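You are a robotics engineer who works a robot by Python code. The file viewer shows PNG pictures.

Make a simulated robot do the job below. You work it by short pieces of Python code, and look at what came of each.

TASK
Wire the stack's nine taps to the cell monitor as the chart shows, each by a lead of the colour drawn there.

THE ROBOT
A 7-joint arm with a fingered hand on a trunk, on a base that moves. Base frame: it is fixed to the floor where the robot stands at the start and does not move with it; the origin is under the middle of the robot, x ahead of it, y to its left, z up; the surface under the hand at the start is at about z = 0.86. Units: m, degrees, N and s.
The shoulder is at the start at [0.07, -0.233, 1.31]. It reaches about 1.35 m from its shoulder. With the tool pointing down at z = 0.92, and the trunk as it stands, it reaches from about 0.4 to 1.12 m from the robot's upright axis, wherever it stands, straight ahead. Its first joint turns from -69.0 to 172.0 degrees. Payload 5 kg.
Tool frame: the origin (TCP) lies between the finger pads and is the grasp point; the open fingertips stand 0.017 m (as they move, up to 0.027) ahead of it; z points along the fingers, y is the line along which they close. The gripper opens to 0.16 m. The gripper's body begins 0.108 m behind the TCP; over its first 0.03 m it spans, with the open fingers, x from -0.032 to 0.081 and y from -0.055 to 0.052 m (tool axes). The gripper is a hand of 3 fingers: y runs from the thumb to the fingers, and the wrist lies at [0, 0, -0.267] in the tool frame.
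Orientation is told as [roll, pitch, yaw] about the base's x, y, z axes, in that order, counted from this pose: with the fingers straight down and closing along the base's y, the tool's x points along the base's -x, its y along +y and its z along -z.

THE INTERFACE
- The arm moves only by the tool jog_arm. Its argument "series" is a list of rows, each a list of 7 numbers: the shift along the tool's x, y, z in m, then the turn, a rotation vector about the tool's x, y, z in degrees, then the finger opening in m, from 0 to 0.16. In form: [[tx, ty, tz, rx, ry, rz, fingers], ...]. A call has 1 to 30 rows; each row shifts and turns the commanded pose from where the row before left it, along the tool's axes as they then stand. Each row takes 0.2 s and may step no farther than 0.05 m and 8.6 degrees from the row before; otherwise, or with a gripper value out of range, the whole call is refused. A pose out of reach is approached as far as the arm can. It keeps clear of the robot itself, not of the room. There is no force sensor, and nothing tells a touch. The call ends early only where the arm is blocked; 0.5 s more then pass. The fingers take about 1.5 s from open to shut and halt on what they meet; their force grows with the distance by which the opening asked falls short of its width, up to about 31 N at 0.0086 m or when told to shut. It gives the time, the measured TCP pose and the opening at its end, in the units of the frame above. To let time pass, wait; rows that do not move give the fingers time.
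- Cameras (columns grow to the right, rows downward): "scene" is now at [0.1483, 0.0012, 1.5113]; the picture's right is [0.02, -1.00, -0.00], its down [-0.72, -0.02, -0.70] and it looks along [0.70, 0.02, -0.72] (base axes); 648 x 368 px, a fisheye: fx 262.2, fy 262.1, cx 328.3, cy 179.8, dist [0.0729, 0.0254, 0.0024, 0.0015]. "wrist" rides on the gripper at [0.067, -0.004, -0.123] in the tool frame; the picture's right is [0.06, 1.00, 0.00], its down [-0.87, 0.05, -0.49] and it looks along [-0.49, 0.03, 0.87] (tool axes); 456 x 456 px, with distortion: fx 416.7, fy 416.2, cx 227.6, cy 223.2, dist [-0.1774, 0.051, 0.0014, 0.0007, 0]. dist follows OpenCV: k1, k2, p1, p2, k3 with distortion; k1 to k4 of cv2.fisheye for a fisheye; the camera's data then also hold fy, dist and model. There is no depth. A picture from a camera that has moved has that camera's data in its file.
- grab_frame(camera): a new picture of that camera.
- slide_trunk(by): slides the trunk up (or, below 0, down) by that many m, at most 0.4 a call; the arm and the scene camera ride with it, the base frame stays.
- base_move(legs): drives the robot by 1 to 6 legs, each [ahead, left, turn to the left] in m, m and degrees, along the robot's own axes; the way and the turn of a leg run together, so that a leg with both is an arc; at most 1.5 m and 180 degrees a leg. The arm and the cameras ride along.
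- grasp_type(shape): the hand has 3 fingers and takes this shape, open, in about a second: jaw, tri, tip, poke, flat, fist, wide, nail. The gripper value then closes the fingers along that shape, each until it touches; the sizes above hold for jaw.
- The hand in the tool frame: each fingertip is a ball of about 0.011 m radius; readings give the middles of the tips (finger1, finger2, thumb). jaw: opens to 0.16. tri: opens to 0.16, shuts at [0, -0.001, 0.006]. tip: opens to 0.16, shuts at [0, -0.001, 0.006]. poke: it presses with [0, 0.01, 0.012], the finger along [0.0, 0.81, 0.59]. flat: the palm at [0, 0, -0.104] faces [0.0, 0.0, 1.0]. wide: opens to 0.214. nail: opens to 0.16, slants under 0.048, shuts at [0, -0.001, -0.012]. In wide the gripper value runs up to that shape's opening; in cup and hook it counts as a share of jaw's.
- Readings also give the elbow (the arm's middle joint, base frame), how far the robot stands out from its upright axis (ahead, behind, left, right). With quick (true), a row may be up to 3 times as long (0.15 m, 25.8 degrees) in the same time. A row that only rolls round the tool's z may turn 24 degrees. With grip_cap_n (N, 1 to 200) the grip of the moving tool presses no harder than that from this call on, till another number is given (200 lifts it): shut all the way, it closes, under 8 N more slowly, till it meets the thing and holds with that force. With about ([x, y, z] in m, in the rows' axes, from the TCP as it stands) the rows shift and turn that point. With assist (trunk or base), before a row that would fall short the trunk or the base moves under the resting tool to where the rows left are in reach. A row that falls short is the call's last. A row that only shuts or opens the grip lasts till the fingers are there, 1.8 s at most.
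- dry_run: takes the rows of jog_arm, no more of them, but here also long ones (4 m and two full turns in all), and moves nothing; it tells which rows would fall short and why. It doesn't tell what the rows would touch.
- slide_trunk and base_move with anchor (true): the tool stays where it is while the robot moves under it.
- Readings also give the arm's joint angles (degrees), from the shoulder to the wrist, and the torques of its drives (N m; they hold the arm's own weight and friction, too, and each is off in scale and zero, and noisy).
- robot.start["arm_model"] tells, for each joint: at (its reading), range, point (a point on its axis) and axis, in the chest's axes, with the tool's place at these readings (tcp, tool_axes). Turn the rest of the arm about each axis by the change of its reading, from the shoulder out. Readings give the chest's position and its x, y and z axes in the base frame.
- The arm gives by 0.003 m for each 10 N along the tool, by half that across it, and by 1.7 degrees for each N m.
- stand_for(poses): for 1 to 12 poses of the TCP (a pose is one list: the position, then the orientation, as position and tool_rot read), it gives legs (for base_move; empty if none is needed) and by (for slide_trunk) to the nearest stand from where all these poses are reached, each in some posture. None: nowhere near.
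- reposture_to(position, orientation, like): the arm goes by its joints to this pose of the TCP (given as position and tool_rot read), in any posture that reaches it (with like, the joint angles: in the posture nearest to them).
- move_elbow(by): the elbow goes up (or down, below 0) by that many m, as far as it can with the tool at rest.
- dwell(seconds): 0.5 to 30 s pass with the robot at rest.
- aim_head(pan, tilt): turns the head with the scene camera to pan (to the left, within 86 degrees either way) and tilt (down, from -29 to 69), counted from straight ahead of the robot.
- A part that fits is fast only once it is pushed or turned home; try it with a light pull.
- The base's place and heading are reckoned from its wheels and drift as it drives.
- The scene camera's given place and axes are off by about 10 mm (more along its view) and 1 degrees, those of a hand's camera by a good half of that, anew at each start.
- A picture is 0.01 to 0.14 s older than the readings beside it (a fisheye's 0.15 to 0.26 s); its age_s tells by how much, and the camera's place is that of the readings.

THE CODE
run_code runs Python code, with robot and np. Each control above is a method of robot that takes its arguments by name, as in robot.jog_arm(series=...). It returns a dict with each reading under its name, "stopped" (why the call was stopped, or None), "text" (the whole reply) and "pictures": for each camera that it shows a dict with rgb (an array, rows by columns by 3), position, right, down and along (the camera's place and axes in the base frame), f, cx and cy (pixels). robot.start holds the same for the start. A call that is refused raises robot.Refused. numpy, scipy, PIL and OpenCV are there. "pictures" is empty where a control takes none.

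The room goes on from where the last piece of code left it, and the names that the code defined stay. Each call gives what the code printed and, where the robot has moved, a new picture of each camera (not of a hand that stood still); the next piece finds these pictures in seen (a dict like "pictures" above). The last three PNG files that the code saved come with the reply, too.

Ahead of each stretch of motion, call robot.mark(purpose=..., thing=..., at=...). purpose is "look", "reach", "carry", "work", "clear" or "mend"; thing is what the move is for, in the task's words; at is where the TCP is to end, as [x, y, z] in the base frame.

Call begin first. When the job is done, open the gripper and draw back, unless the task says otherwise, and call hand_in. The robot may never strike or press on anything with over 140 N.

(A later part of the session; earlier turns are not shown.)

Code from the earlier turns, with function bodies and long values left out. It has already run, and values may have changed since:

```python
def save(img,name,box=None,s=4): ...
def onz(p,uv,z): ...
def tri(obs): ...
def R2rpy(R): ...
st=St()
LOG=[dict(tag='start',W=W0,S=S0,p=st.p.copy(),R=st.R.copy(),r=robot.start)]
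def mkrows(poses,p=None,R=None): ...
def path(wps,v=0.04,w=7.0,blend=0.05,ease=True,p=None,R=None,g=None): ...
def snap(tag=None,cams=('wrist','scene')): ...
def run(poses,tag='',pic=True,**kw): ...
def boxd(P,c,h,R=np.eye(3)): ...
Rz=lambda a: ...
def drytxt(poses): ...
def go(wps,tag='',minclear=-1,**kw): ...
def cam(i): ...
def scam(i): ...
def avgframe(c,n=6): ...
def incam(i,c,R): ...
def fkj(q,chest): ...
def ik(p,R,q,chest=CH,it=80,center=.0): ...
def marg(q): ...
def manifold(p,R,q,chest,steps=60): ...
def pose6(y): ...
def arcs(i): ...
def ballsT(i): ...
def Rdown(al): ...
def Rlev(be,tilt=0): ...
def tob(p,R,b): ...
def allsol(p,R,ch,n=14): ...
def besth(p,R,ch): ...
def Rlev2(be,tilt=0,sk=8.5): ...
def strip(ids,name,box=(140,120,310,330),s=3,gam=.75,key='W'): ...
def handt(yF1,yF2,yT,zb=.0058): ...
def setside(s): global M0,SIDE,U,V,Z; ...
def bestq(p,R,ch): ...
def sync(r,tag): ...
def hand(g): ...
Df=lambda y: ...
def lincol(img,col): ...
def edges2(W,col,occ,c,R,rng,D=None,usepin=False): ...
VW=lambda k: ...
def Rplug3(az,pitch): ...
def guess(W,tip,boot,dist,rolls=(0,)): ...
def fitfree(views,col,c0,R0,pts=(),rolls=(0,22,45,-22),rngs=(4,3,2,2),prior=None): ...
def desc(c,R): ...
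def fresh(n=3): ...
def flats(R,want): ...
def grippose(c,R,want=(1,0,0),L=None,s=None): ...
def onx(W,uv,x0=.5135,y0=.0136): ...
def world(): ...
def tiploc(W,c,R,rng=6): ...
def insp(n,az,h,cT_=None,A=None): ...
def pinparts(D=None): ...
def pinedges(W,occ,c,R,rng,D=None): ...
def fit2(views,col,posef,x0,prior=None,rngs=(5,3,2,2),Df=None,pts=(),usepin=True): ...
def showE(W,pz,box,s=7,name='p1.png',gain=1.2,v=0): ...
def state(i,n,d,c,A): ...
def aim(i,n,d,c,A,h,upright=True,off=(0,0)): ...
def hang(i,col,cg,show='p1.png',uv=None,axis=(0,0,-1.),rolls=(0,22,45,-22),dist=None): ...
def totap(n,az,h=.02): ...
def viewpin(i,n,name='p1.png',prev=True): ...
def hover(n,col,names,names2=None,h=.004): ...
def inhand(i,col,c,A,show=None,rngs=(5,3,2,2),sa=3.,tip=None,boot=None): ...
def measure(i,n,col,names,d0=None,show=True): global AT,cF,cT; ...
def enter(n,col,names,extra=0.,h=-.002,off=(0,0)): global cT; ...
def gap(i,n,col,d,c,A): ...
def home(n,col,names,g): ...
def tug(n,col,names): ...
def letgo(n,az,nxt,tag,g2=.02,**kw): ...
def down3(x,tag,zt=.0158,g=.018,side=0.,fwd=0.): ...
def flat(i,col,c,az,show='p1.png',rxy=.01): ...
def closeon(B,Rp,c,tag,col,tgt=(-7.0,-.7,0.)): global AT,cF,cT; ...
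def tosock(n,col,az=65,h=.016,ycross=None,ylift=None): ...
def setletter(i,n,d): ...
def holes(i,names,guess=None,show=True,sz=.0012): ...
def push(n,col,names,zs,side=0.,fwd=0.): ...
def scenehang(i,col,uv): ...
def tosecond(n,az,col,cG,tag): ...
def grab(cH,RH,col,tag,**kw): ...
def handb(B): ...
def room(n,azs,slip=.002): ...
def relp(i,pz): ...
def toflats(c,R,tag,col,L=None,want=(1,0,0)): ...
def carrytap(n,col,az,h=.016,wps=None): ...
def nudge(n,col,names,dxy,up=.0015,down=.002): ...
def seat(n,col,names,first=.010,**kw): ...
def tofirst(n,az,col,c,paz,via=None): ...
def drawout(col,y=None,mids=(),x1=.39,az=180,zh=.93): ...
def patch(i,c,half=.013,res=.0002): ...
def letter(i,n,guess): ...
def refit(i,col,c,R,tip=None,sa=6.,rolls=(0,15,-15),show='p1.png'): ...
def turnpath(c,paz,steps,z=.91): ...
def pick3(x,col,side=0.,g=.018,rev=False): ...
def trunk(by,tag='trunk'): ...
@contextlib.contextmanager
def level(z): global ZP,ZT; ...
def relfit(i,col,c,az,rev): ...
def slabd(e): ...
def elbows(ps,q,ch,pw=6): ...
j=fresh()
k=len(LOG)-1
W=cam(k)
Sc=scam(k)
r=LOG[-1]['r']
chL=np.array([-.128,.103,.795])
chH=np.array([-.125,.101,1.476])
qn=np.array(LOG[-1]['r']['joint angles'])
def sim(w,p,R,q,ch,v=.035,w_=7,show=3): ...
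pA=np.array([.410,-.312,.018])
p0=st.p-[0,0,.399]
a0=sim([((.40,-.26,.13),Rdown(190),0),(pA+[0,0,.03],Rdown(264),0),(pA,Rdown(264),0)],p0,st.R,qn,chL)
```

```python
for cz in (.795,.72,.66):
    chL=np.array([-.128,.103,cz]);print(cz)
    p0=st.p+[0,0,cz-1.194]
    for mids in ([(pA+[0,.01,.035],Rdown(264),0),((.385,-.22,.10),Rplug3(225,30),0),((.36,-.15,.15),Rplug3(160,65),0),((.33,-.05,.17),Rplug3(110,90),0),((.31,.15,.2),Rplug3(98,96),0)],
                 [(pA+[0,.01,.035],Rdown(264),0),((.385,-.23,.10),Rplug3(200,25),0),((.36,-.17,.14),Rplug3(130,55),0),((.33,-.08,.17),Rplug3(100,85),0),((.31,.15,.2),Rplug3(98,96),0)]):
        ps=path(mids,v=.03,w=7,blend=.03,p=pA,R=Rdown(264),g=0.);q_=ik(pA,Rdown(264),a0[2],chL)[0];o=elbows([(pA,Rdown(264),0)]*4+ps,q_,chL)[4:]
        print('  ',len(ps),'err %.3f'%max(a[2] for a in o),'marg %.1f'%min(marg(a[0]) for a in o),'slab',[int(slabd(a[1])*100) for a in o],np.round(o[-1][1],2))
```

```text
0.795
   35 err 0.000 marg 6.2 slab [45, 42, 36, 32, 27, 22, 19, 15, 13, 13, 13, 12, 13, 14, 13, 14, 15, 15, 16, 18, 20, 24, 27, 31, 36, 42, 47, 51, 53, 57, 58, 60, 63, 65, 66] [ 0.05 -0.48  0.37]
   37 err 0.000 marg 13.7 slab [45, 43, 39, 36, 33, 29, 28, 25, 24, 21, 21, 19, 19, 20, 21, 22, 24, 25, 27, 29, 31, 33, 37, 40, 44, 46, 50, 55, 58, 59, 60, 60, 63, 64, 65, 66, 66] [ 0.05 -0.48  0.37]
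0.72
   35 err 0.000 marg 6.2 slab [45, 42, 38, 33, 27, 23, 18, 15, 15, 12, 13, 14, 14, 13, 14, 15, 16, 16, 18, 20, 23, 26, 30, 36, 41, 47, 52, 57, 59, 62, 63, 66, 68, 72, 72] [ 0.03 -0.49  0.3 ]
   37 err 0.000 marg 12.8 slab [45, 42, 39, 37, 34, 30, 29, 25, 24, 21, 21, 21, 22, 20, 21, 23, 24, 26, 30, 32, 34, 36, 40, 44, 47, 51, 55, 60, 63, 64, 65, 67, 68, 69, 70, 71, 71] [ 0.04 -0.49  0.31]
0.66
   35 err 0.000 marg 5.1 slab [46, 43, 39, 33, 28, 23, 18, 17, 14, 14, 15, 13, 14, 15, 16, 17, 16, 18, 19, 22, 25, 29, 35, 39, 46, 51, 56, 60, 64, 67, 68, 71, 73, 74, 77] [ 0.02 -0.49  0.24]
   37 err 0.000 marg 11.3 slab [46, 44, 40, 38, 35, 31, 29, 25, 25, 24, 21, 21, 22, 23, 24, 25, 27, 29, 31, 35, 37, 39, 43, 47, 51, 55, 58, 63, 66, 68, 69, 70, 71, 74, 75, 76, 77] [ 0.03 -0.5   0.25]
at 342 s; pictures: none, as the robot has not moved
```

```python
robot.mark(purpose="mend",thing="the green lead that fell on the floor",at=[.41,-.312,.018])
r=trunk(-.399)
ch=np.array(r['chest position']);q=np.array(r['joint angles'])
w=[((.395,-.26,.125),Rdown(190),.019),((.408,-.308,.075),Rdown(255),.019),((.410,-.311,.050),Rdown(264),.019)]
o=elbows(path(w,v=.035,w=7.6,blend=.03),q,ch);print([int(slabd(a[1])*100) for a in o]);assert min(slabd(a[1]) for a in o)>.17
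r=go(w,'floorpre',v=.035,w=7.6,blend=.03,grip_cap_n=200);print(r['elbow'])
i=fresh()
with level(.004): x,y=flat(i,'green',[.410,-.312],264)
```

```text
t 346.9 pos [0.3846, -0.1903, 0.1506] rot [0.2, -11.9, -58.0] open 0.0001 stop None q [83.3, 44.1, -126.1, 123.6, -66.4, -34.4, 136.2]
   None [0.3576, -0.4949, 0.7272] [-0.1288, 0.102, 0.796] [0.603, 0.28, 0.28, 0.702] [[0.0153, 0.0062, 0.0054], [-0.0145, 0.0044, 0.0054], [-0.0004, -0.0068, 0.004]]
[24, 28, 29, 32, 33, 34, 37, 37, 38, 38, 40, 40, 40, 40, 42, 42, 42, 43, 43, 43]
rows 20 clear: {}
t 351.3 pos [0.4101, -0.3107, 0.0478] rot [0.0, 0.0, 83.7] open 0.0192 stop None q [75.4, 58.0, -123.7, 106.5, -46.7, -19.8, -40.5]
  idx 153 err mm [ 0.1  0.3 -2.2] deg [ 0.   0.  -0.3]
[0.2482, -0.5862, 0.6962]
flat [  0.4093  -0.3116 263.4647] [108] 0.43 score 0.94 | free z [  0.4091  -0.3124   0.0122 263.3028] 0.19
at 351 s; pictures: scene, wrist, p1.png
```

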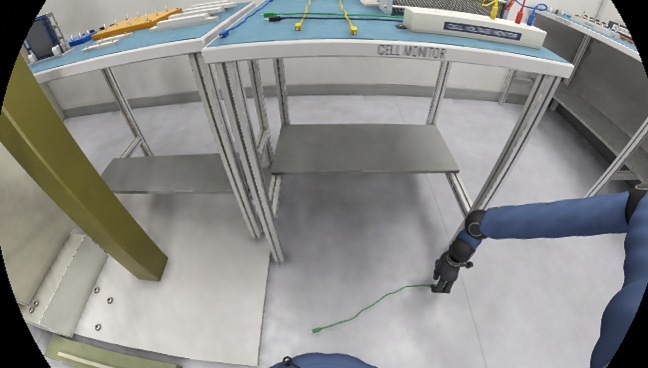

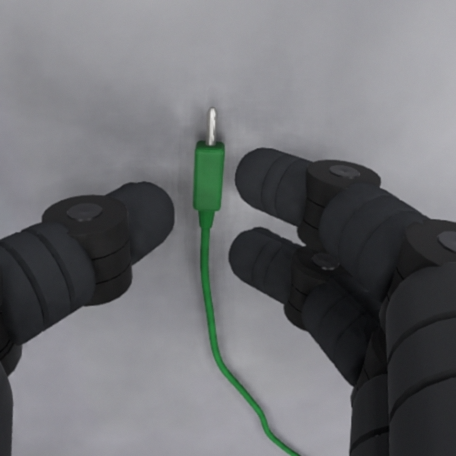

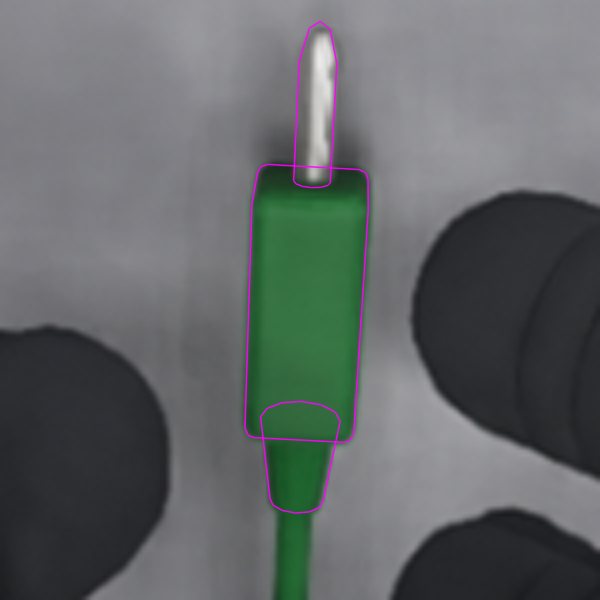

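```python
with level(.0052):
    i=down3([y[0],y[1],y[3]],'floordown',g=.018,zt=.0146)
y3,cc=relfit(i,'green',y[:3]-[0,0,.0012],y[3],0)
B=np.array(LOG[i]['r']['fingertips']);Rp=Rz(y3[3]);cc,A=incam(i,y3[:3],Rp);Q=(B-cc)@A*1e3;print(np.round(Q,1).tolist())
strip([145,i],'p2.png',box=(120,110,330,330),s=2.5)
```

```text
rows 4 clear: {}
t 352.5 pos [0.4089, -0.312, 0.02] rot [0.2, 0.0, 83.3] open 0.0185 stop None q [72.7, 56.7, -123.6, 103.6, -44.4, -19.6, -41.5]
  idx 154 err mm [-0.0356  0.8509 -0.5973] deg [ 0.0233  0.1986 -0.0028]
[[0.0159, 0.0197, 0.0054], [-0.0154, 0.02, 0.0065], [0.0006, -0.0212, 0.0052]] ball heights [9.2 8.1 9.3]
plug in tool [ 0.2 -0.6  8.7] [122] 0.26
[[15.7, -20.3, 3.4], [-15.6, -20.6, 2.3], [0.4, 20.6, 3.5]]
at 352 s; pictures: scene, wrist, p2.png
```

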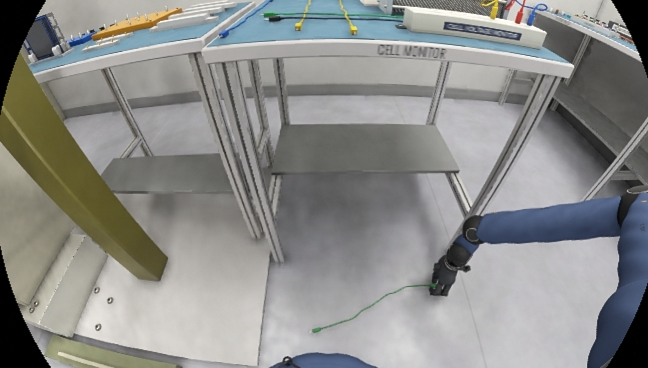

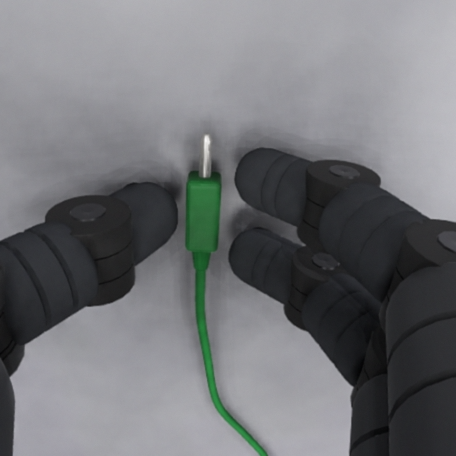

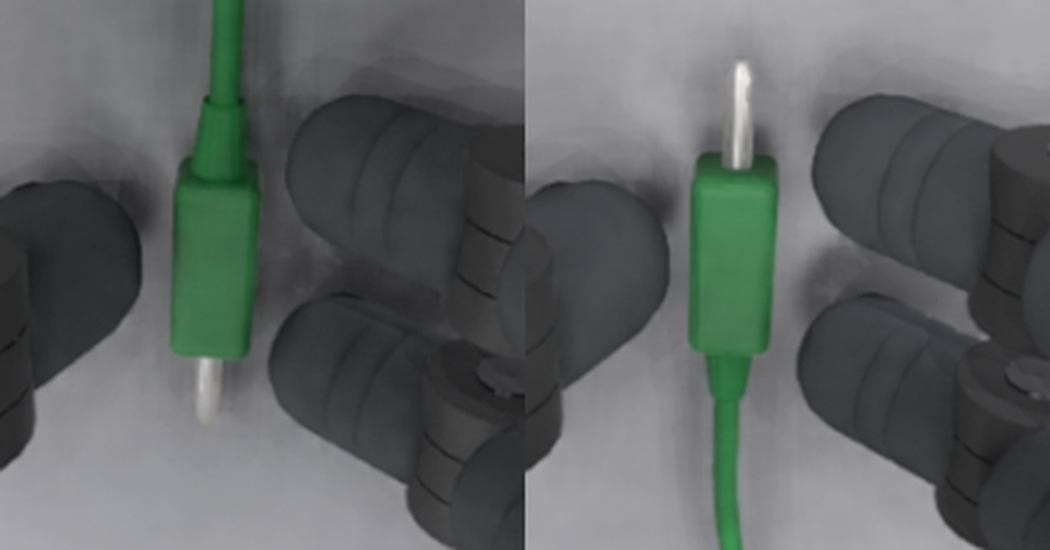

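```python
p=st.p+Rp@[-.0002,0,-.0004]
r=run([(p,st.R,0.)]*2,'floorclose',grip_cap_n=10);i=fresh();print(r['fingertips'],r['opening'])
r=run([(p+[0,0,z],st.R,0.) for z in(.003,.008,.012)],'floorlift');i1=fresh();print(r['fingertips'],r['opening'])
r=run([(st.p,st.R,0.)]*2,'tighten',grip_cap_n=200);i2=fresh();print(r['fingertips'],r['opening'])
strip([i,i1,i2],'p2.png',box=(140,120,290,310),s=3.3)
```

```text
t 354.3 pos [0.4084, -0.3127, 0.0195] rot [0.2, 0.0, 83.3] open 0.0089 stop None q [72.7, 56.6, -123.6, 103.6, -44.4, -19.6, -41.5]
  idx 155 err mm [-0.559  -0.0477 -0.6973] deg [ 0.0233  0.1986 -0.0028]
[[0.0147, 0.0136, 0.006], [-0.0147, 0.0138, 0.0057], [0.0, -0.0146, 0.0037]] 0.0089
t 355.5 pos [0.4097, -0.3106, 0.0301] rot [0.2, 0.0, 83.3] open 0.0089 stop None q [73.5, 57.3, -123.2, 104.8, -45.6, -19.6, -41.0]
  idx 156 err mm [ 0.741   2.0523 -2.0973] deg [ 0.0233  0.1986 -0.0028]
[[0.0147, 0.0136, 0.006], [-0.0147, 0.0138, 0.0057], [0.0, -0.0146, 0.0037]] 0.0089
t 356.3 pos [0.4095, -0.3106, 0.03] rot [0.2, 0.0, 83.3] open 0.0077 stop None q [73.5, 57.3, -123.2, 104.7, -45.6, -19.6, -41.0]
  idx 157 err mm [ 0.541   2.0523 -2.1973] deg [ 0.0233  0.1986 -0.0028]
[[0.0147, 0.0136, 0.006], [-0.0148, 0.0124, 0.0058], [-0.0003, -0.0139, 0.004]] 0.0077
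at 356 s; pictures: scene, wrist, p2.png
```

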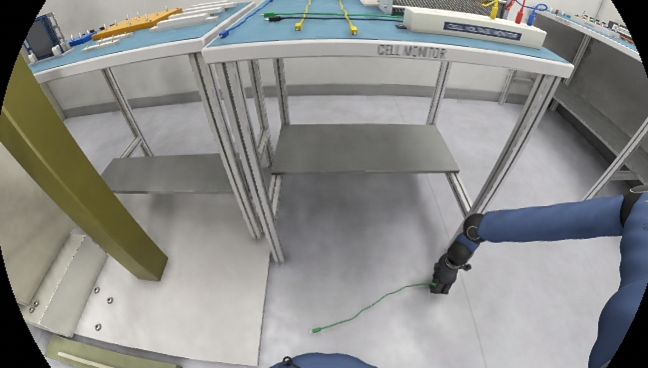

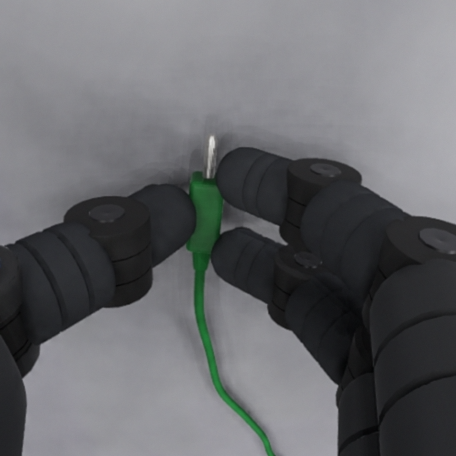

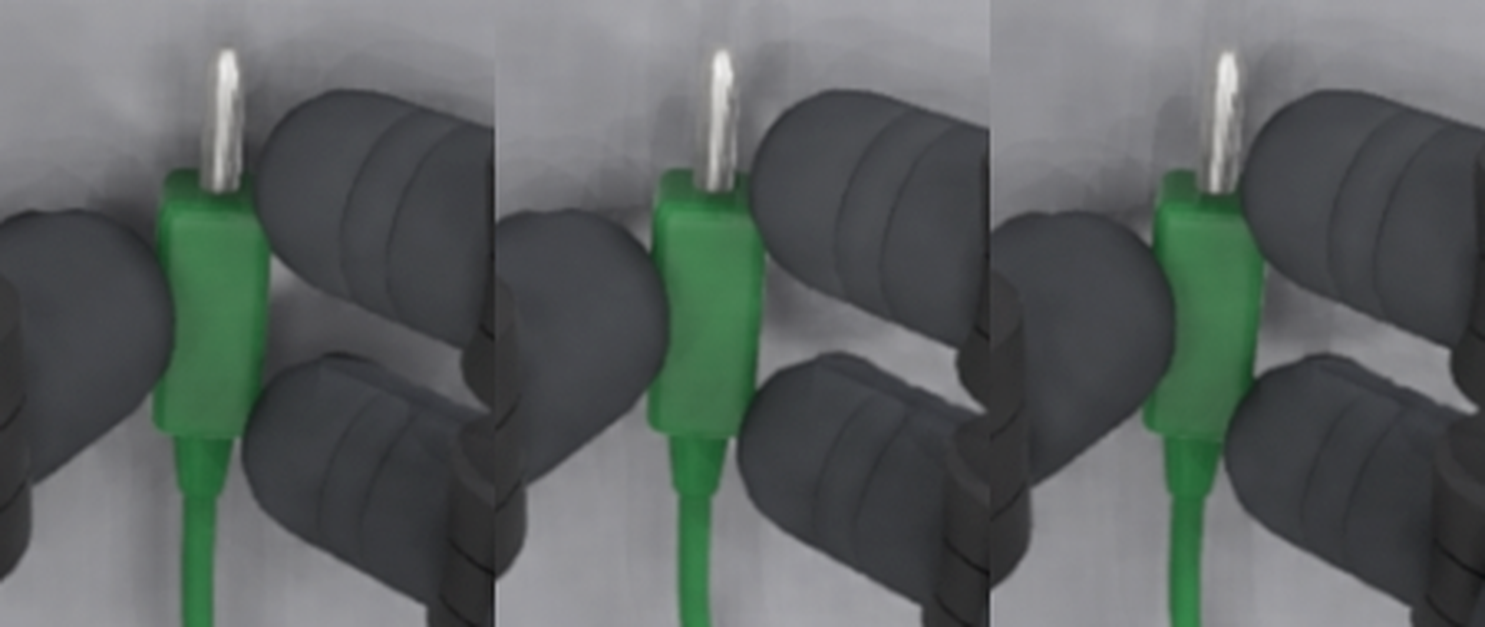

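```python
robot.mark(purpose="mend",thing="the green lead, back up onto the bench, square to its edge",at=[.31,.15,.2])
r=LOG[-1]['r'];ch=np.array(r['chest position']);q=np.array(r['joint angles'])
w=[(st.p+[0,.01,.025],None,None),((.385,-.23,.10),Rplug3(200,25),0),((.36,-.17,.14),Rplug3(130,55),0),((.33,-.08,.17),Rplug3(100,85),0),((.31,.15,.2),Rplug3(98,96),0)]
ps=path(w,v=.03,w=7,blend=.03);o=elbows(ps,q,ch);print([int(slabd(a[1])*100) for a in o],drytxt(ps));assert 'every row' in drytxt(ps) and min(slabd(a[1]) for a in o)>.17
r=run(ps,'floorup');print(r['elbow'],r['stands out'],r['fingertips'],r['opening'])
j=fresh();strip([i2,j],'p2.png',box=(140,120,290,310),s=3.3)
```

```text
[40, 41, 38, 34, 31, 30, 26, 25, 22, 22, 19, 20, 20, 21, 22, 21, 23, 24, 26, 30, 32, 34, 37, 41, 43, 47, 51, 56, 58, 60, 61, 61, 62, 63, 64, 67, 67] every row is in reach
STOPPED time: 361.3
position: [0.3624, -0.1734, 0.1355]
tool_rot: [2.3, 52.5, -42.3]
opening: 0.0073
shape: tip
fingertips: [[0.0146, 0.0128, 0.006], [-0.0156, 0.0127, 0.0055], [-0.0003, -0.0139, 0.004]]
joint angles: [65.3, 53.0, -104.9, 90.8, -64.8, 36.4, 76.5]
joint torques: [39.66, 16.86, 7.54, 3.36, 0.57, 1.11, 0.15]
elbow: [0.2687, -0.5541, 0.6337]
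joints allow a turn about the tool's z of: [100.0, -260.0]
trunk travel left (down, up): [-0.188, 0.752]
robot x, y, heading: [-0.131, 0.103, -0.0]
stands out: [0.747, 0.28, 0.28, 0.755]
chest position: [-0.1289, 0.102, 0.7976]
chest axes: [[1.0, -0.0004, -0.0038], [0.0004, 1.0, 0.0049], [0.0038, -0.0049, 1.0]]
head pan, tilt: [1.4, 45.5]
stopped in row 23: the arm was blocked; the commanded pose is now the measured one
t 361.3 pos [0.3624, -0.1734, 0.1355] rot [2.3, 52.5, -42.3] open 0.0073 stop stopped in row 23: the arm was blocked; the commanded pose is now the measured one q [65.3, 53.0, -104.9, 90.8, -64.8, 36.4, 76.5]
  idx 158 err mm [0. 0. 0.] deg [0. 0. 0.]
[0.2687, -0.5541, 0.6337] [0.747, 0.28, 0.28, 0.755] [[0.0146, 0.0128, 0.006], [-0.0156, 0.0127, 0.0055], [-0.0003, -0.0139, 0.004]] 0.0073
at 361 s; pictures: scene, wrist, p2.png
```

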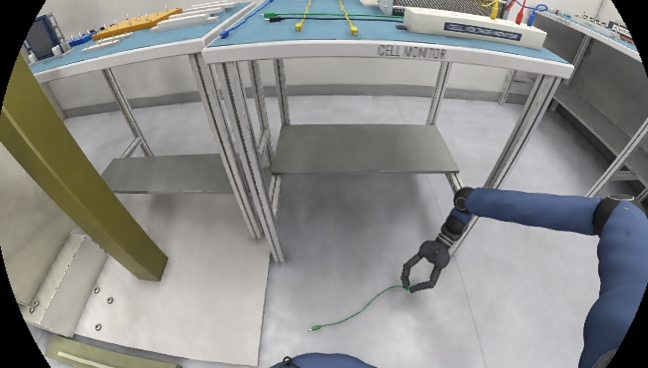

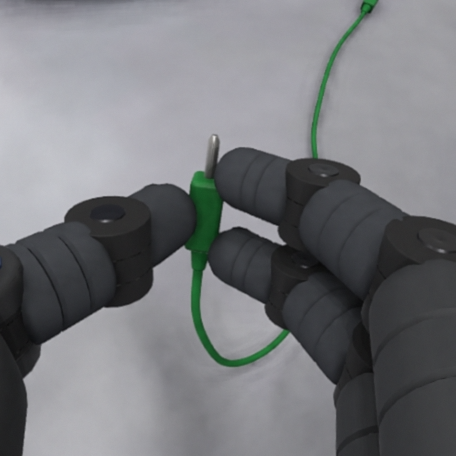

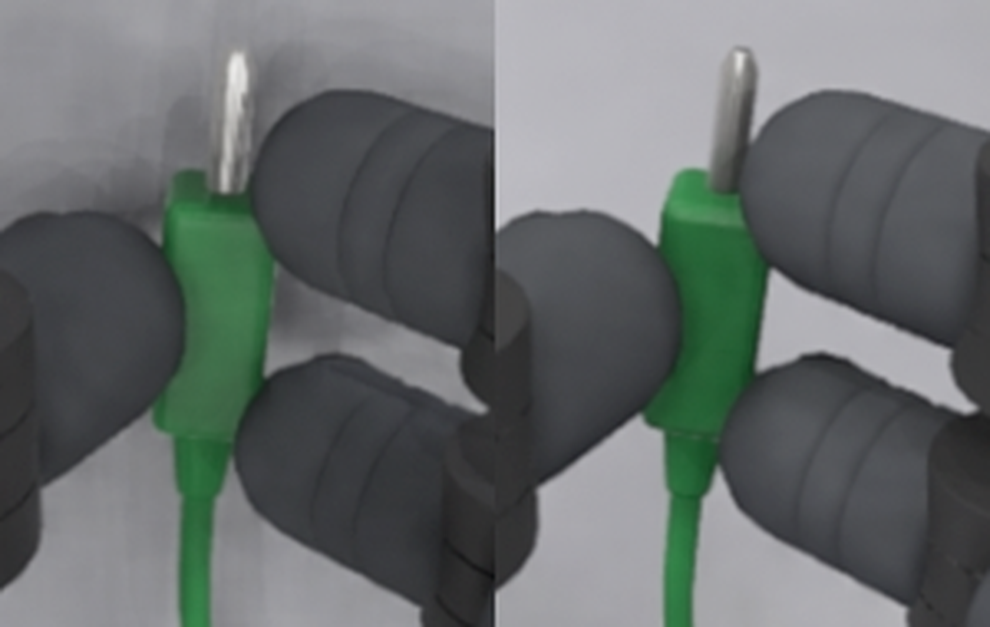

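```python
Sc=scam(153);print('leg foot',onz(Sc,np.array([[449,255.],[452,256],[447,253]]),.003),'left foot',onz(Sc,np.array([[278,261.]]),.003))
save(LOG[145]['S']['rgb'],'p1.png',(420,40,600,270),4)
r=LOG[-1]['r'];ch=np.array(r['chest position']);q=np.array(r['joint angles']);pts=fkj(q,ch)[2];print(np.round(pts,3))
Sc=scam(145)
print('right leg top',onx(Sc,np.array([[540,75.],[557,76]]),.53),'shelf front',[tri([(Sc,a),(scam(140),b)]) for a,b in (((459,171),(419,252)),((272,172),(291,256)))])
```

```text
leg foot [[ 0.5541 -0.4191  0.003 ]
 [ 0.5486 -0.4322  0.003 ]
 [ 0.5645 -0.412   0.003 ]] left foot [[0.5167 0.3228 0.003 ]]
[[-0.065 -0.042  0.798]
 [-0.065 -0.13   0.799]
 [ 0.028 -0.265  0.757]
 [ 0.265 -0.557  0.638]
 [ 0.536 -0.336  0.395]
 [ 0.51  -0.325  0.305]
 [ 0.479 -0.294  0.271]]
right leg top [[ 0.5498 -0.378   0.8185]
 [ 0.5525 -0.4313  0.8233]] shelf front [(array([ 0.8062, -0.4393,  0.272 ]), [array([0., 0.]), array([-0., -0.])]), (array([0.7544, 0.3406, 0.2869]), [array([ 0.7, -0.2]), array([-0.5,  0.1])])]
at 361 s; pictures: p1.png
```

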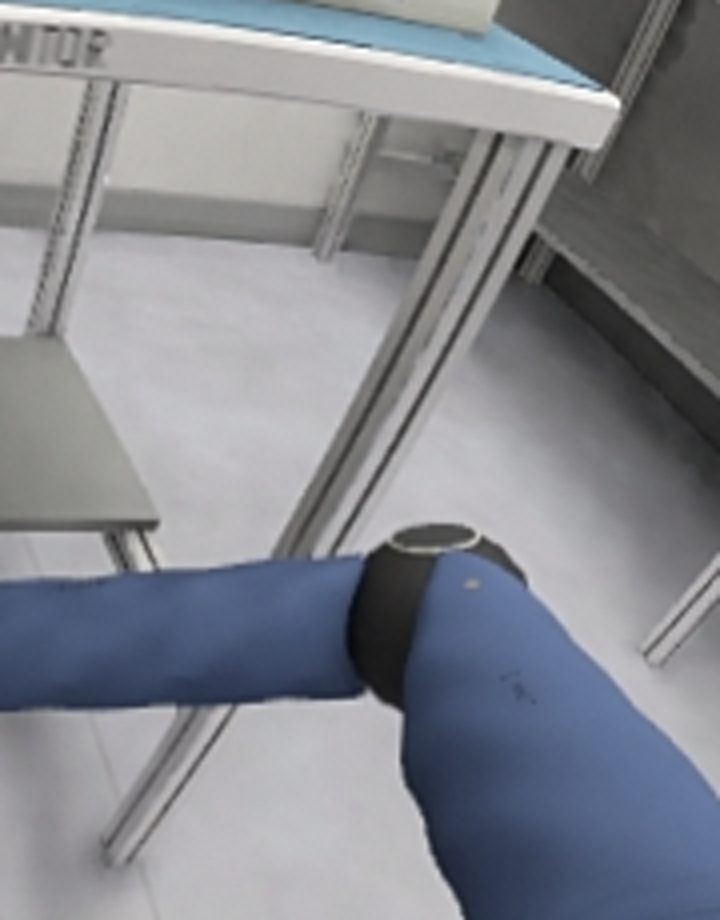

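```python
OBS={'slab':([.835,-.03,.843],[.32,.41,.019]),'legR':([.57,-.42,.41],[.021,.021,.41]),'legL':([.535,.335,.41],[.021,.021,.41]),'shelf':([.96,-.04,.27],[.19,.40,.02]),'railR':([.85,-.405,.24],[.28,.021,.021])}
def armd(q,ch):
    pp,RR,pts,_=fkj(q,ch);S=[]
    for a,b,r_ in((pts[1],pts[3],.075),(pts[3],pts[4],.06),(pts[4],pts[5],.06),(pts[5],pp-RR[:,2]*.08,.06),(pp-RR[:,2]*.08,pp-RR[:,2]*.02,.04)): S+=[(*(a+(b-a)*t),r_) for t in np.linspace(0,1,12)]
    S+=[(*pts[3],.095),(*pts[4],.068),(*(pp+RR@[.067,0,-.123]),.025)];S=np.array(S)
    return {n:(boxd(S[:,:3],np.array(c),np.array(h),Rz(2.9))-S[:,3]).min() for n,(c,h) in OBS.items()}
def armcheck(ps,q=None,ch=None,show=True):
    r=LOG[-1]['r'];ch=np.array(r['chest position']) if ch is None else ch;q=np.array(r['joint angles']) if q is None else q
    o=elbows(ps,q,ch);D=[armd(a[0],ch) for a in o];m=[min(d.values()) for d in D]
    if show: print('arm clearance cm',[int(v*100) for v in m],'worst',min(D[int(np.argmin(m))].items(),key=lambda a:a[1])[0],'marg %.0f'%min(marg(a[0]) for a in o),'ikerr %.3f'%max(a[2] for a in o),'end elbow',np.round(o[-1][1],2))
    return m,o
print(armd(q,ch))
w=[((.335,-.14,.14),Rplug3(130,54),0),((.32,-.08,.165),Rplug3(105,75),0),((.315,.02,.185),Rplug3(98,94),0),((.31,.15,.2),Rplug3(98,96),0)]
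ps=path(w,v=.025,w=7,blend=.025,ease=False);m,o=armcheck(ps);print(drytxt(ps),np.round(mkrows(ps)[0],3))
```

```text
{'slab': np.float64(0.24859600227024334), 'legR': np.float64(-0.0024942154823110532), 'legL': np.float64(0.47919403913282427), 'shelf': np.float64(0.20167446495350816), 'railR': np.float64(0.04427243489660766)}
arm clearance cm [1, 2, 2, 4, 6, 8, 10, 11, 13, 14, 16, 17, 18, 20, 21, 23] worst legR marg 26 ikerr 0.000 end elbow [ 0.06 -0.48  0.37]
every row is in reach [ 0.017  0.003  0.018 -2.238  0.851  2.621  0.   ]
at 361 s; pictures: scene, wrist
```

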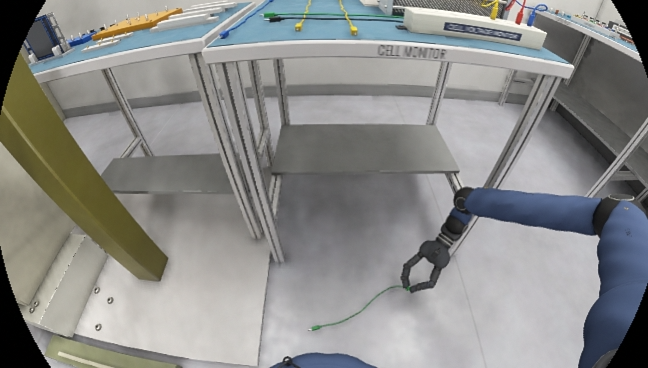

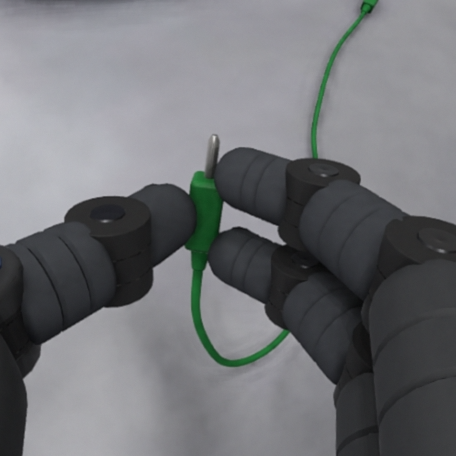

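```python
w=[((.335,-.14,.14),Rplug3(120,53),0),((.32,-.08,.16),Rplug3(100,70),0),((.315,.02,.185),Rplug3(98,92),0),((.31,.16,.2),Rplug3(98,96),0)]
ps=path(w,v=.025,w=7,blend=.025,ease=False);m,o=armcheck(ps);assert 'every row' in drytxt(ps) and min(m[2:])>.03
r=run(ps,'floorup');print(r['elbow'],r['stands out'],r['fingertips'],r['opening'])
k=fresh();strip([j,k],'p2.png',box=(140,120,290,310),s=3.3)
```

```text
arm clearance cm [0, 2, 5, 7, 9, 11, 13, 13, 14, 15, 16, 17, 19, 20, 22, 22] worst legR marg 25 ikerr 0.000 end elbow [ 0.05 -0.47  0.36]
t 365.1 pos [0.3115, 0.1603, 0.1998] rot [-179.1, 84.1, 98.6] open 0.0002 stop None q [29.2, 45.7, -82.7, 100.8, -11.4, 43.8, 118.0]
  idx 159 err mm [ 1.5  0.3 -0.2] deg [-0.1124  0.0779 -0.2952]
[0.146, -0.5049, 0.4337] [0.536, 0.28, 0.28, 0.699] [[0.015, 0.0039, 0.0043], [-0.0151, 0.0041, 0.0039], [0.0, -0.0043, 0.0017]] 0.0002
at 365 s; pictures: scene, wrist, p2.png
```

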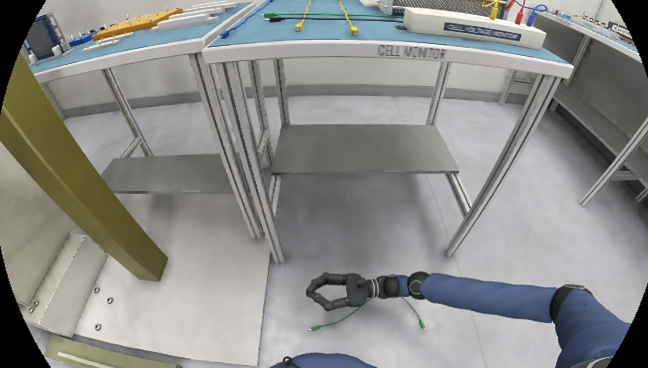

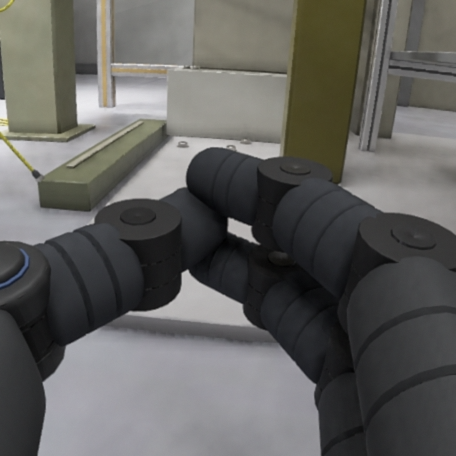

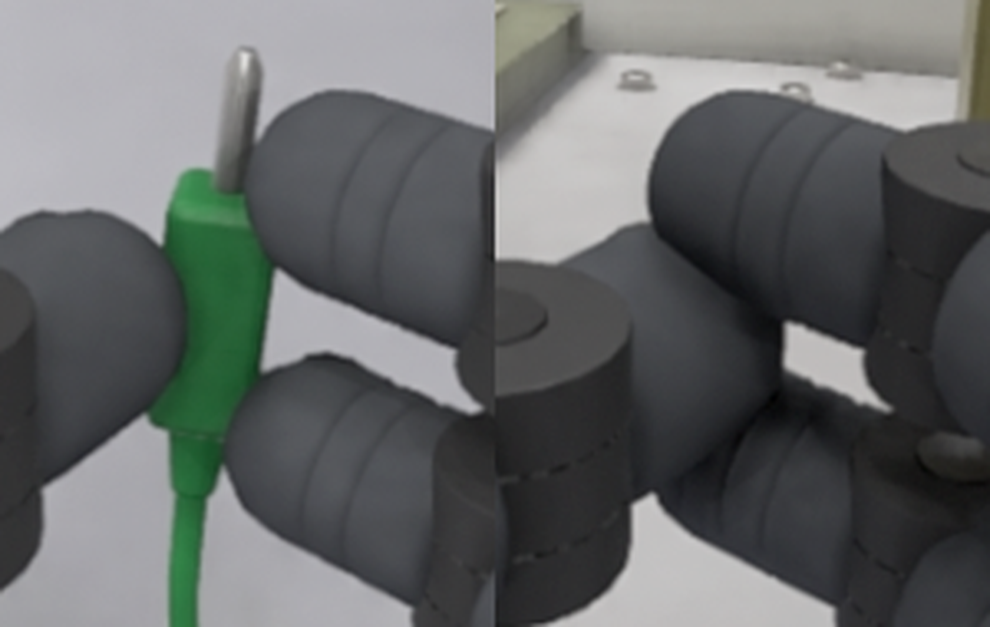

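```python
k=len(LOG)-1;W=cam(k);Sc=scam(k);S=avgframe('scene').astype(np.uint8)
save(S,'p1.png',(200,230,460,368),5);save((255*(W['rgb']/255.)**.8).astype(np.uint8),'p2.png',(0,180,456,400),3)
print('B',onz(Sc,np.array([[315.5,328],[308,330]]),.01),'A',onz(Sc,np.array([[421,324.],[424,331]]),.01))
print('plate edge (z .02)',onz(Sc,np.array([[269,265.],[264,310],[258,364],[200,360],[100,355]]),.022))
for v in (318,325,335,342): print(v,onz(W,np.array([[200,v*1.]]),.003),onz(W,np.array([[200,v*1.]]),.02))
```

```text
B [[0.2472 0.1486 0.01  ]
 [0.2385 0.1749 0.01  ]] A [[ 0.2598 -0.2386  0.01  ]
 [ 0.2329 -0.2464  0.01  ]]
plate edge (z .02) [[0.4867 0.3532 0.022 ]
 [0.2979 0.3424 0.022 ]
 [0.1035 0.3342 0.022 ]
 [0.0868 0.5429 0.022 ]
 [0.0145 0.9635 0.022 ]]
318 [[0.2768 0.3724 0.003 ]] [[0.2804 0.3498 0.02  ]]
325 [[0.2788 0.3613 0.003 ]] [[0.2823 0.3394 0.02  ]]
335 [[0.2815 0.3462 0.003 ]] [[0.2848 0.3253 0.02  ]]
342 [[0.2833 0.3362 0.003 ]] [[0.2865 0.316  0.02  ]]
at 365 s; pictures: p1.png, p2.png
```

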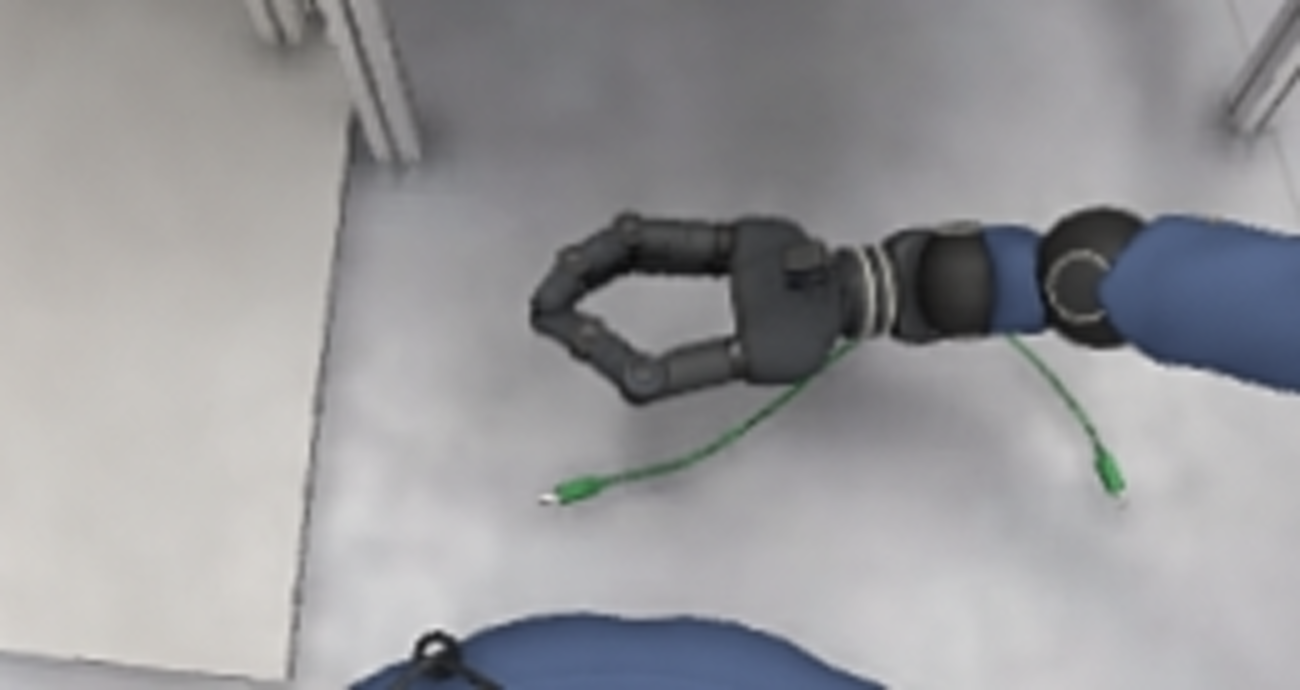

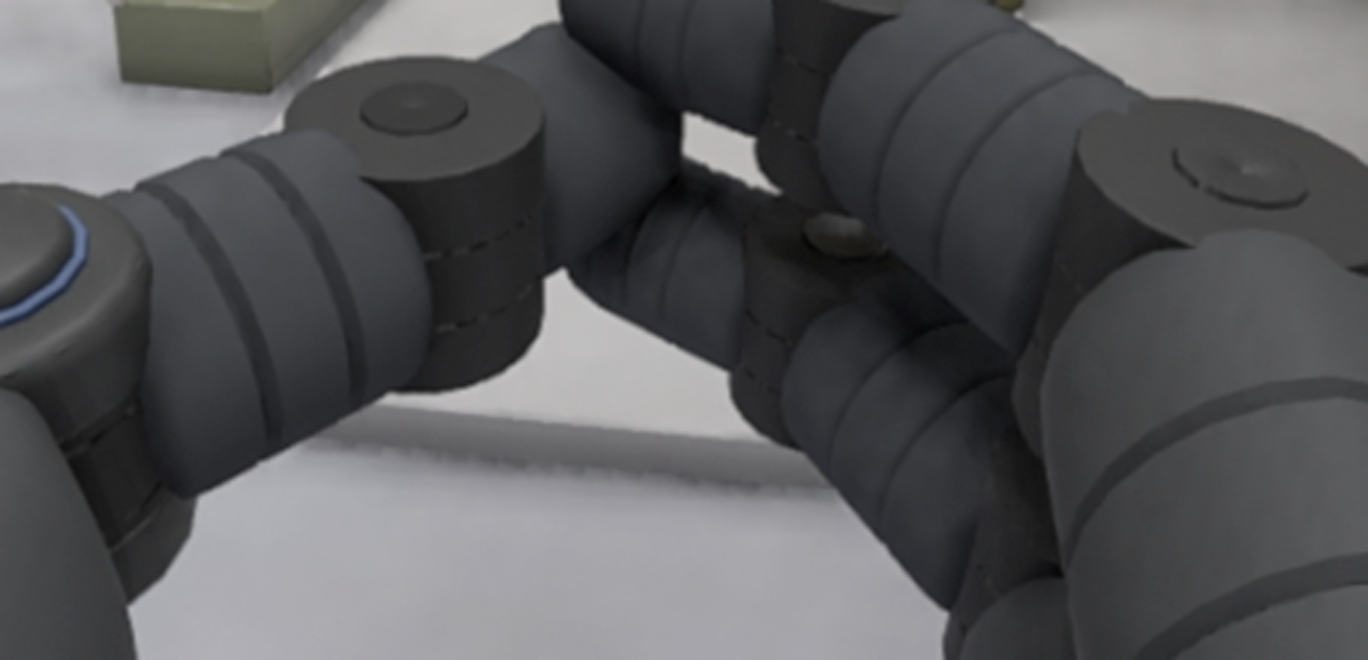

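```python
pB=np.array([.247,.149,.019])
def test(w,**kw):
    ps=path(w,**kw);t=drytxt(ps);print(len(ps),t[:230]);armcheck(ps);return ps
w0=[((.30,.15,.15),Rplug3(108,45),.019),(pB+[.01,0,.05],Rdown(108),.019),(pB,Rdown(108),.019)]
test(w0)
test(w0+[((.27,.28,.05),Rdown(112),.0),((.28,.49,.045),Rdown(120),.0)])
test(w0+[((.27,.28,.05),Rdown(120),.0),((.28,.49,.045),Rdown(140),.0)])
def pose(p,R): return [float(v) for v in list(p)+list(R2rpy(R))]
try: print(robot.stand_for(poses=[pose(pB,Rdown(108)),pose((.28,.49,.04),Rdown(100)),pose((.28,.315,.02),Rdown(100))])['text'][:300])
except Exception as e: print(e)
```

```text
17 every row is in reach
arm clearance cm [22, 22, 22, 22, 22, 22, 22, 21, 21, 18, 16, 12, 8, 7, 10, 12, 12] worst legR marg 2 ikerr 0.000 end elbow [ 0.41 -0.23  0.51]
25 every row is in reach
arm clearance cm [22, 22, 22, 22, 22, 22, 21, 21, 19, 17, 13, 11, 8, 9, 11, 13, 16, 15, 13, 13, 12, 11, 11, 11, 11] worst legR marg 2 ikerr 0.000 end elbow [0.36 0.08 0.5 ]
25 every row is in reach
arm clearance cm [22, 22, 22, 22, 22, 22, 21, 21, 19, 17, 13, 11, 8, 9, 11, 13, 16, 15, 13, 13, 12, 11, 11, 11, 11] worst legR marg 2 ikerr 0.000 end elbow [0.37 0.09 0.52]
legs: []
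by: 0.0
at 365 s; pictures: scene, wrist
```

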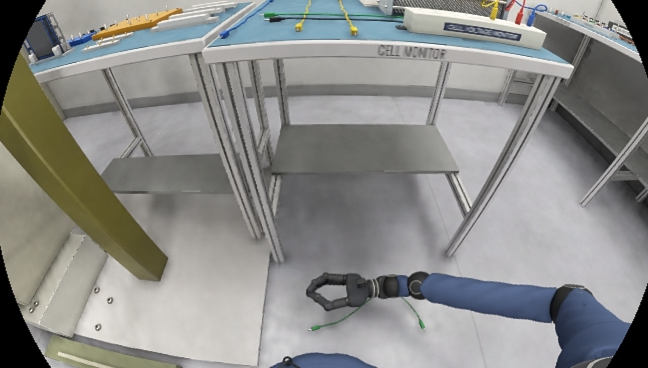

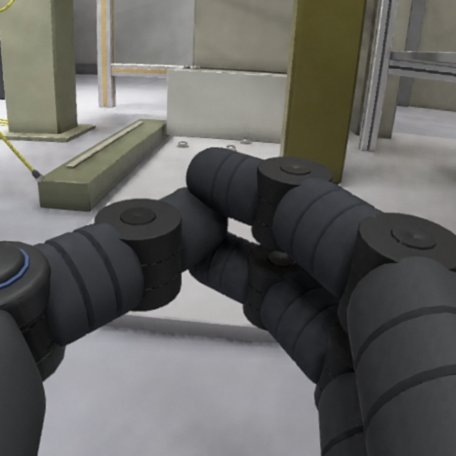

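```python
def armworst(ps,q=None,ch=None,span=5):
    r=LOG[-1]['r'];ch=np.array(r['chest position']) if ch is None else ch;q=np.array(r['joint angles']) if q is None else q
    o=elbows(ps,q,ch);m=[]
    for (p_,R_,_),a in zip(ps,o):
        mm=manifold(p_,R_,a[0],ch,span) or [(a[0],a[1])];m.append(min(min(armd(b[0],ch).values()) for b in mm))
    print('worst-case arm clearance cm',[int(v*100) for v in m]);return min(m)
robot.mark(purpose="mend",thing="the green lead's plug on the floor",at=[.247,.149,.019])
w=[((.29,.15,.135),Rplug3(108,45),.019),(pB+[.004,0,.055],Rplug3(108,5),.019),(pB+[0,0,.031],Rdown(108),.019)]
ps=path(w,v=.035,w=7,blend=.02);assert 'every row' in drytxt(ps) and armworst(ps)>.03
r=run(ps,'floorpre');print(r['elbow'])
i=fresh()
with level(.004): x,y=flat(i,'green',pB[:2],108)
```

```text
worst-case arm clearance cm [22, 22, 22, 21, 20, 19, 18, 15, 12, 8, 5, 4, 6, 10, 12]
t 368.8 pos [0.2477, 0.1489, 0.0483] rot [0.1, 0.0, -72.0] open 0.0187 stop None q [59.0, 15.3, -111.1, 113.2, -74.9, -39.2, 170.3]
  idx 160 err mm [ 0.7 -0.1 -1.7] deg [ 0.0309 -0.0951  0.    ]
[0.4048, -0.2429, 0.5045]
flat [  0.2448   0.1541 107.9282] [112] 0.3 score 1.00 | free z [  0.2447   0.1544   0.0104 107.9596] 0.22
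at 369 s; pictures: scene, wrist, p1.png
```

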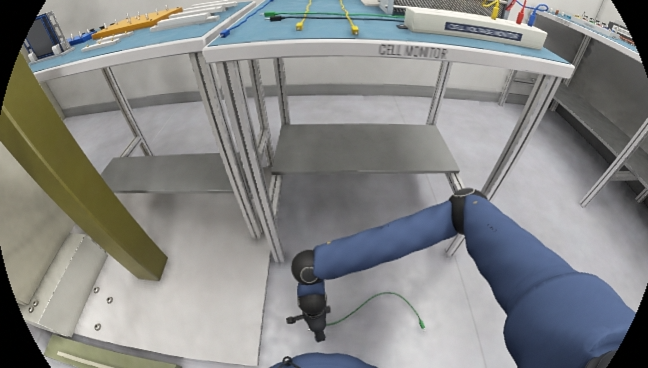

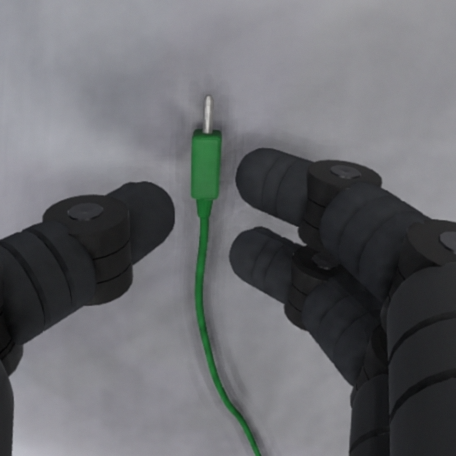

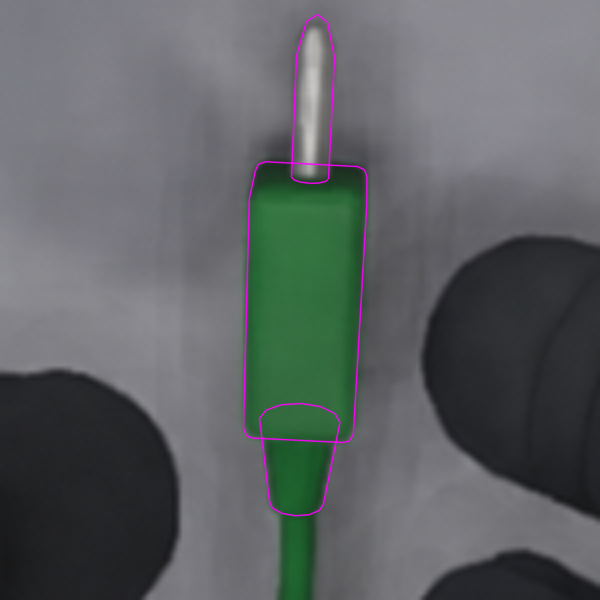

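```python
def pickfloor(y,rev=0,cap=5):
    with level(y[2]-.0068):
        i=down3([y[0],y[1],y[3]+180*rev],'floordown',g=.018,zt=.0148)
    y3,cc=relfit(i,'green',y[:3]-[0,0,.0012],y[3],rev)
    Rp=Rz(y3[3]+180*rev)
    if abs(cc[0])>.004 or abs(cc[1])>.004 or cc[2]>.0125: print('NOT CLOSED');return
    p=st.p+st.R@[cc[0],(cc[1]+.0005)*.6,0]-[0,0,np.clip(cc[2]-.0087,0,.002)]
    r=run([(p,st.R,0.)]*3,'floorclose',grip_cap_n=cap);j=fresh();print(r['fingertips'],r['opening']);strip([i,j],'p2.png',box=(140,120,290,310),s=3.3)
pickfloor(y)
p=st.p.copy()
w=[(p+[0,0,.008],None,None),(p+[-.002,.012,.03],None,None),((.245,.30,.062),Rdown(115),None),((.245,.46,.056),Rdown(124),None),((.245,.50,.041),Rdown(126),None)]
ps=path(w,v=.024,w=6,blend=.012);print(drytxt(ps));armworst(ps)
```

```text
rows 4 clear: {}
t 370.1 pos [0.2441, 0.1558, 0.0198] rot [0.0, 0.0, -72.0] open 0.0178 stop None q [57.0, 14.6, -112.2, 109.5, -71.7, -40.5, 166.7]
  idx 161 err mm [-0.7416  1.1894  0.861 ] deg [0.     0.     0.0404]
[[0.0149, 0.0186, 0.005], [-0.0151, 0.0201, 0.0055], [0.0002, -0.0199, 0.0044]] ball heights [10.3  9.8 10.9]
plug in tool [-2.4  1.   9.4] [129] 0.32
t 371.2 pos [0.2435, 0.1529, 0.0183] rot [-0.3, 0.2, -72.0] open 0.0076 stop None q [57.0, 15.0, -112.0, 109.5, -71.5, -40.0, 166.2]
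  idx 162 err mm [-2.9596  0.2679  0.0828] deg [0.0976 0.3471 0.041 ]
[[0.0151, 0.0137, 0.006], [-0.0153, 0.014, 0.0059], [-0.0002, -0.017, 0.0049]] 0.0076
every row is in reach
worst-case arm clearance cm [12, 13, 15, 16, 16, 15, 15, 15, 14, 13, 13, 12, 11, 11, 11, 12, 12]
at 371 s; pictures: scene, wrist, p2.png
```

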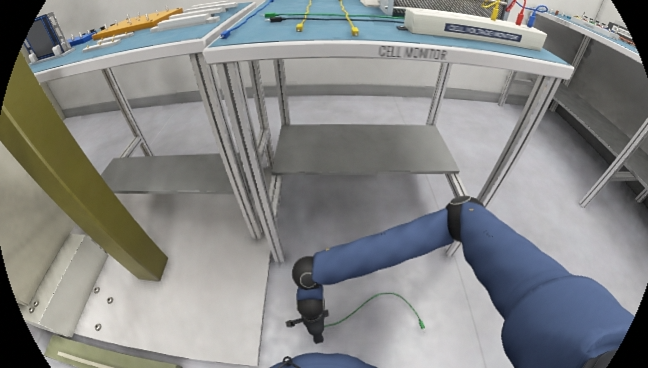

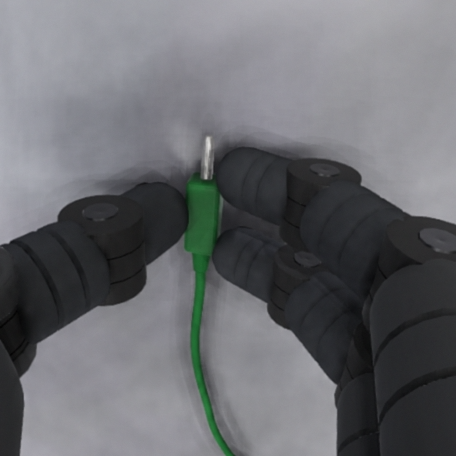

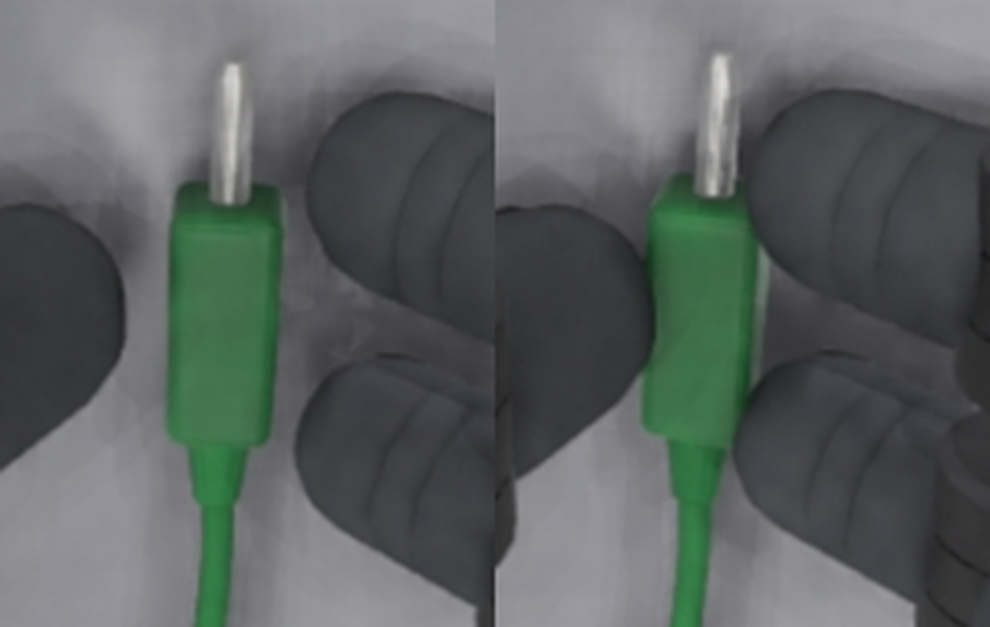

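```python
robot.mark(purpose="mend",thing="the green lead, across the plate's edge so that its cord can be taken inside the fingers",at=[.245,.50,.041])
r=run(ps,'toplate');print(r['fingertips'],r['opening'],r['elbow']);i=fresh()
save(LOG[i]['S']['rgb'],'p1.png',(200,230,460,368),5)
```

```text
t 375.0 pos [0.2449, 0.502, 0.0401] rot [-0.3, -0.2, -54.2] open 0.0067 stop None q [59.5, -21.9, -113.2, 75.7, -72.6, -24.4, 153.8]
  idx 163 err mm [-0.1  2.  -0.9] deg [-0.3379  0.1257 -0.2005]
[[0.0151, 0.0137, 0.006], [-0.0145, 0.0142, 0.0075], [-0.0002, -0.017, 0.0049]] 0.0067 [0.3673, 0.1154, 0.5288]
at 375 s; pictures: scene, wrist, p1.png
```

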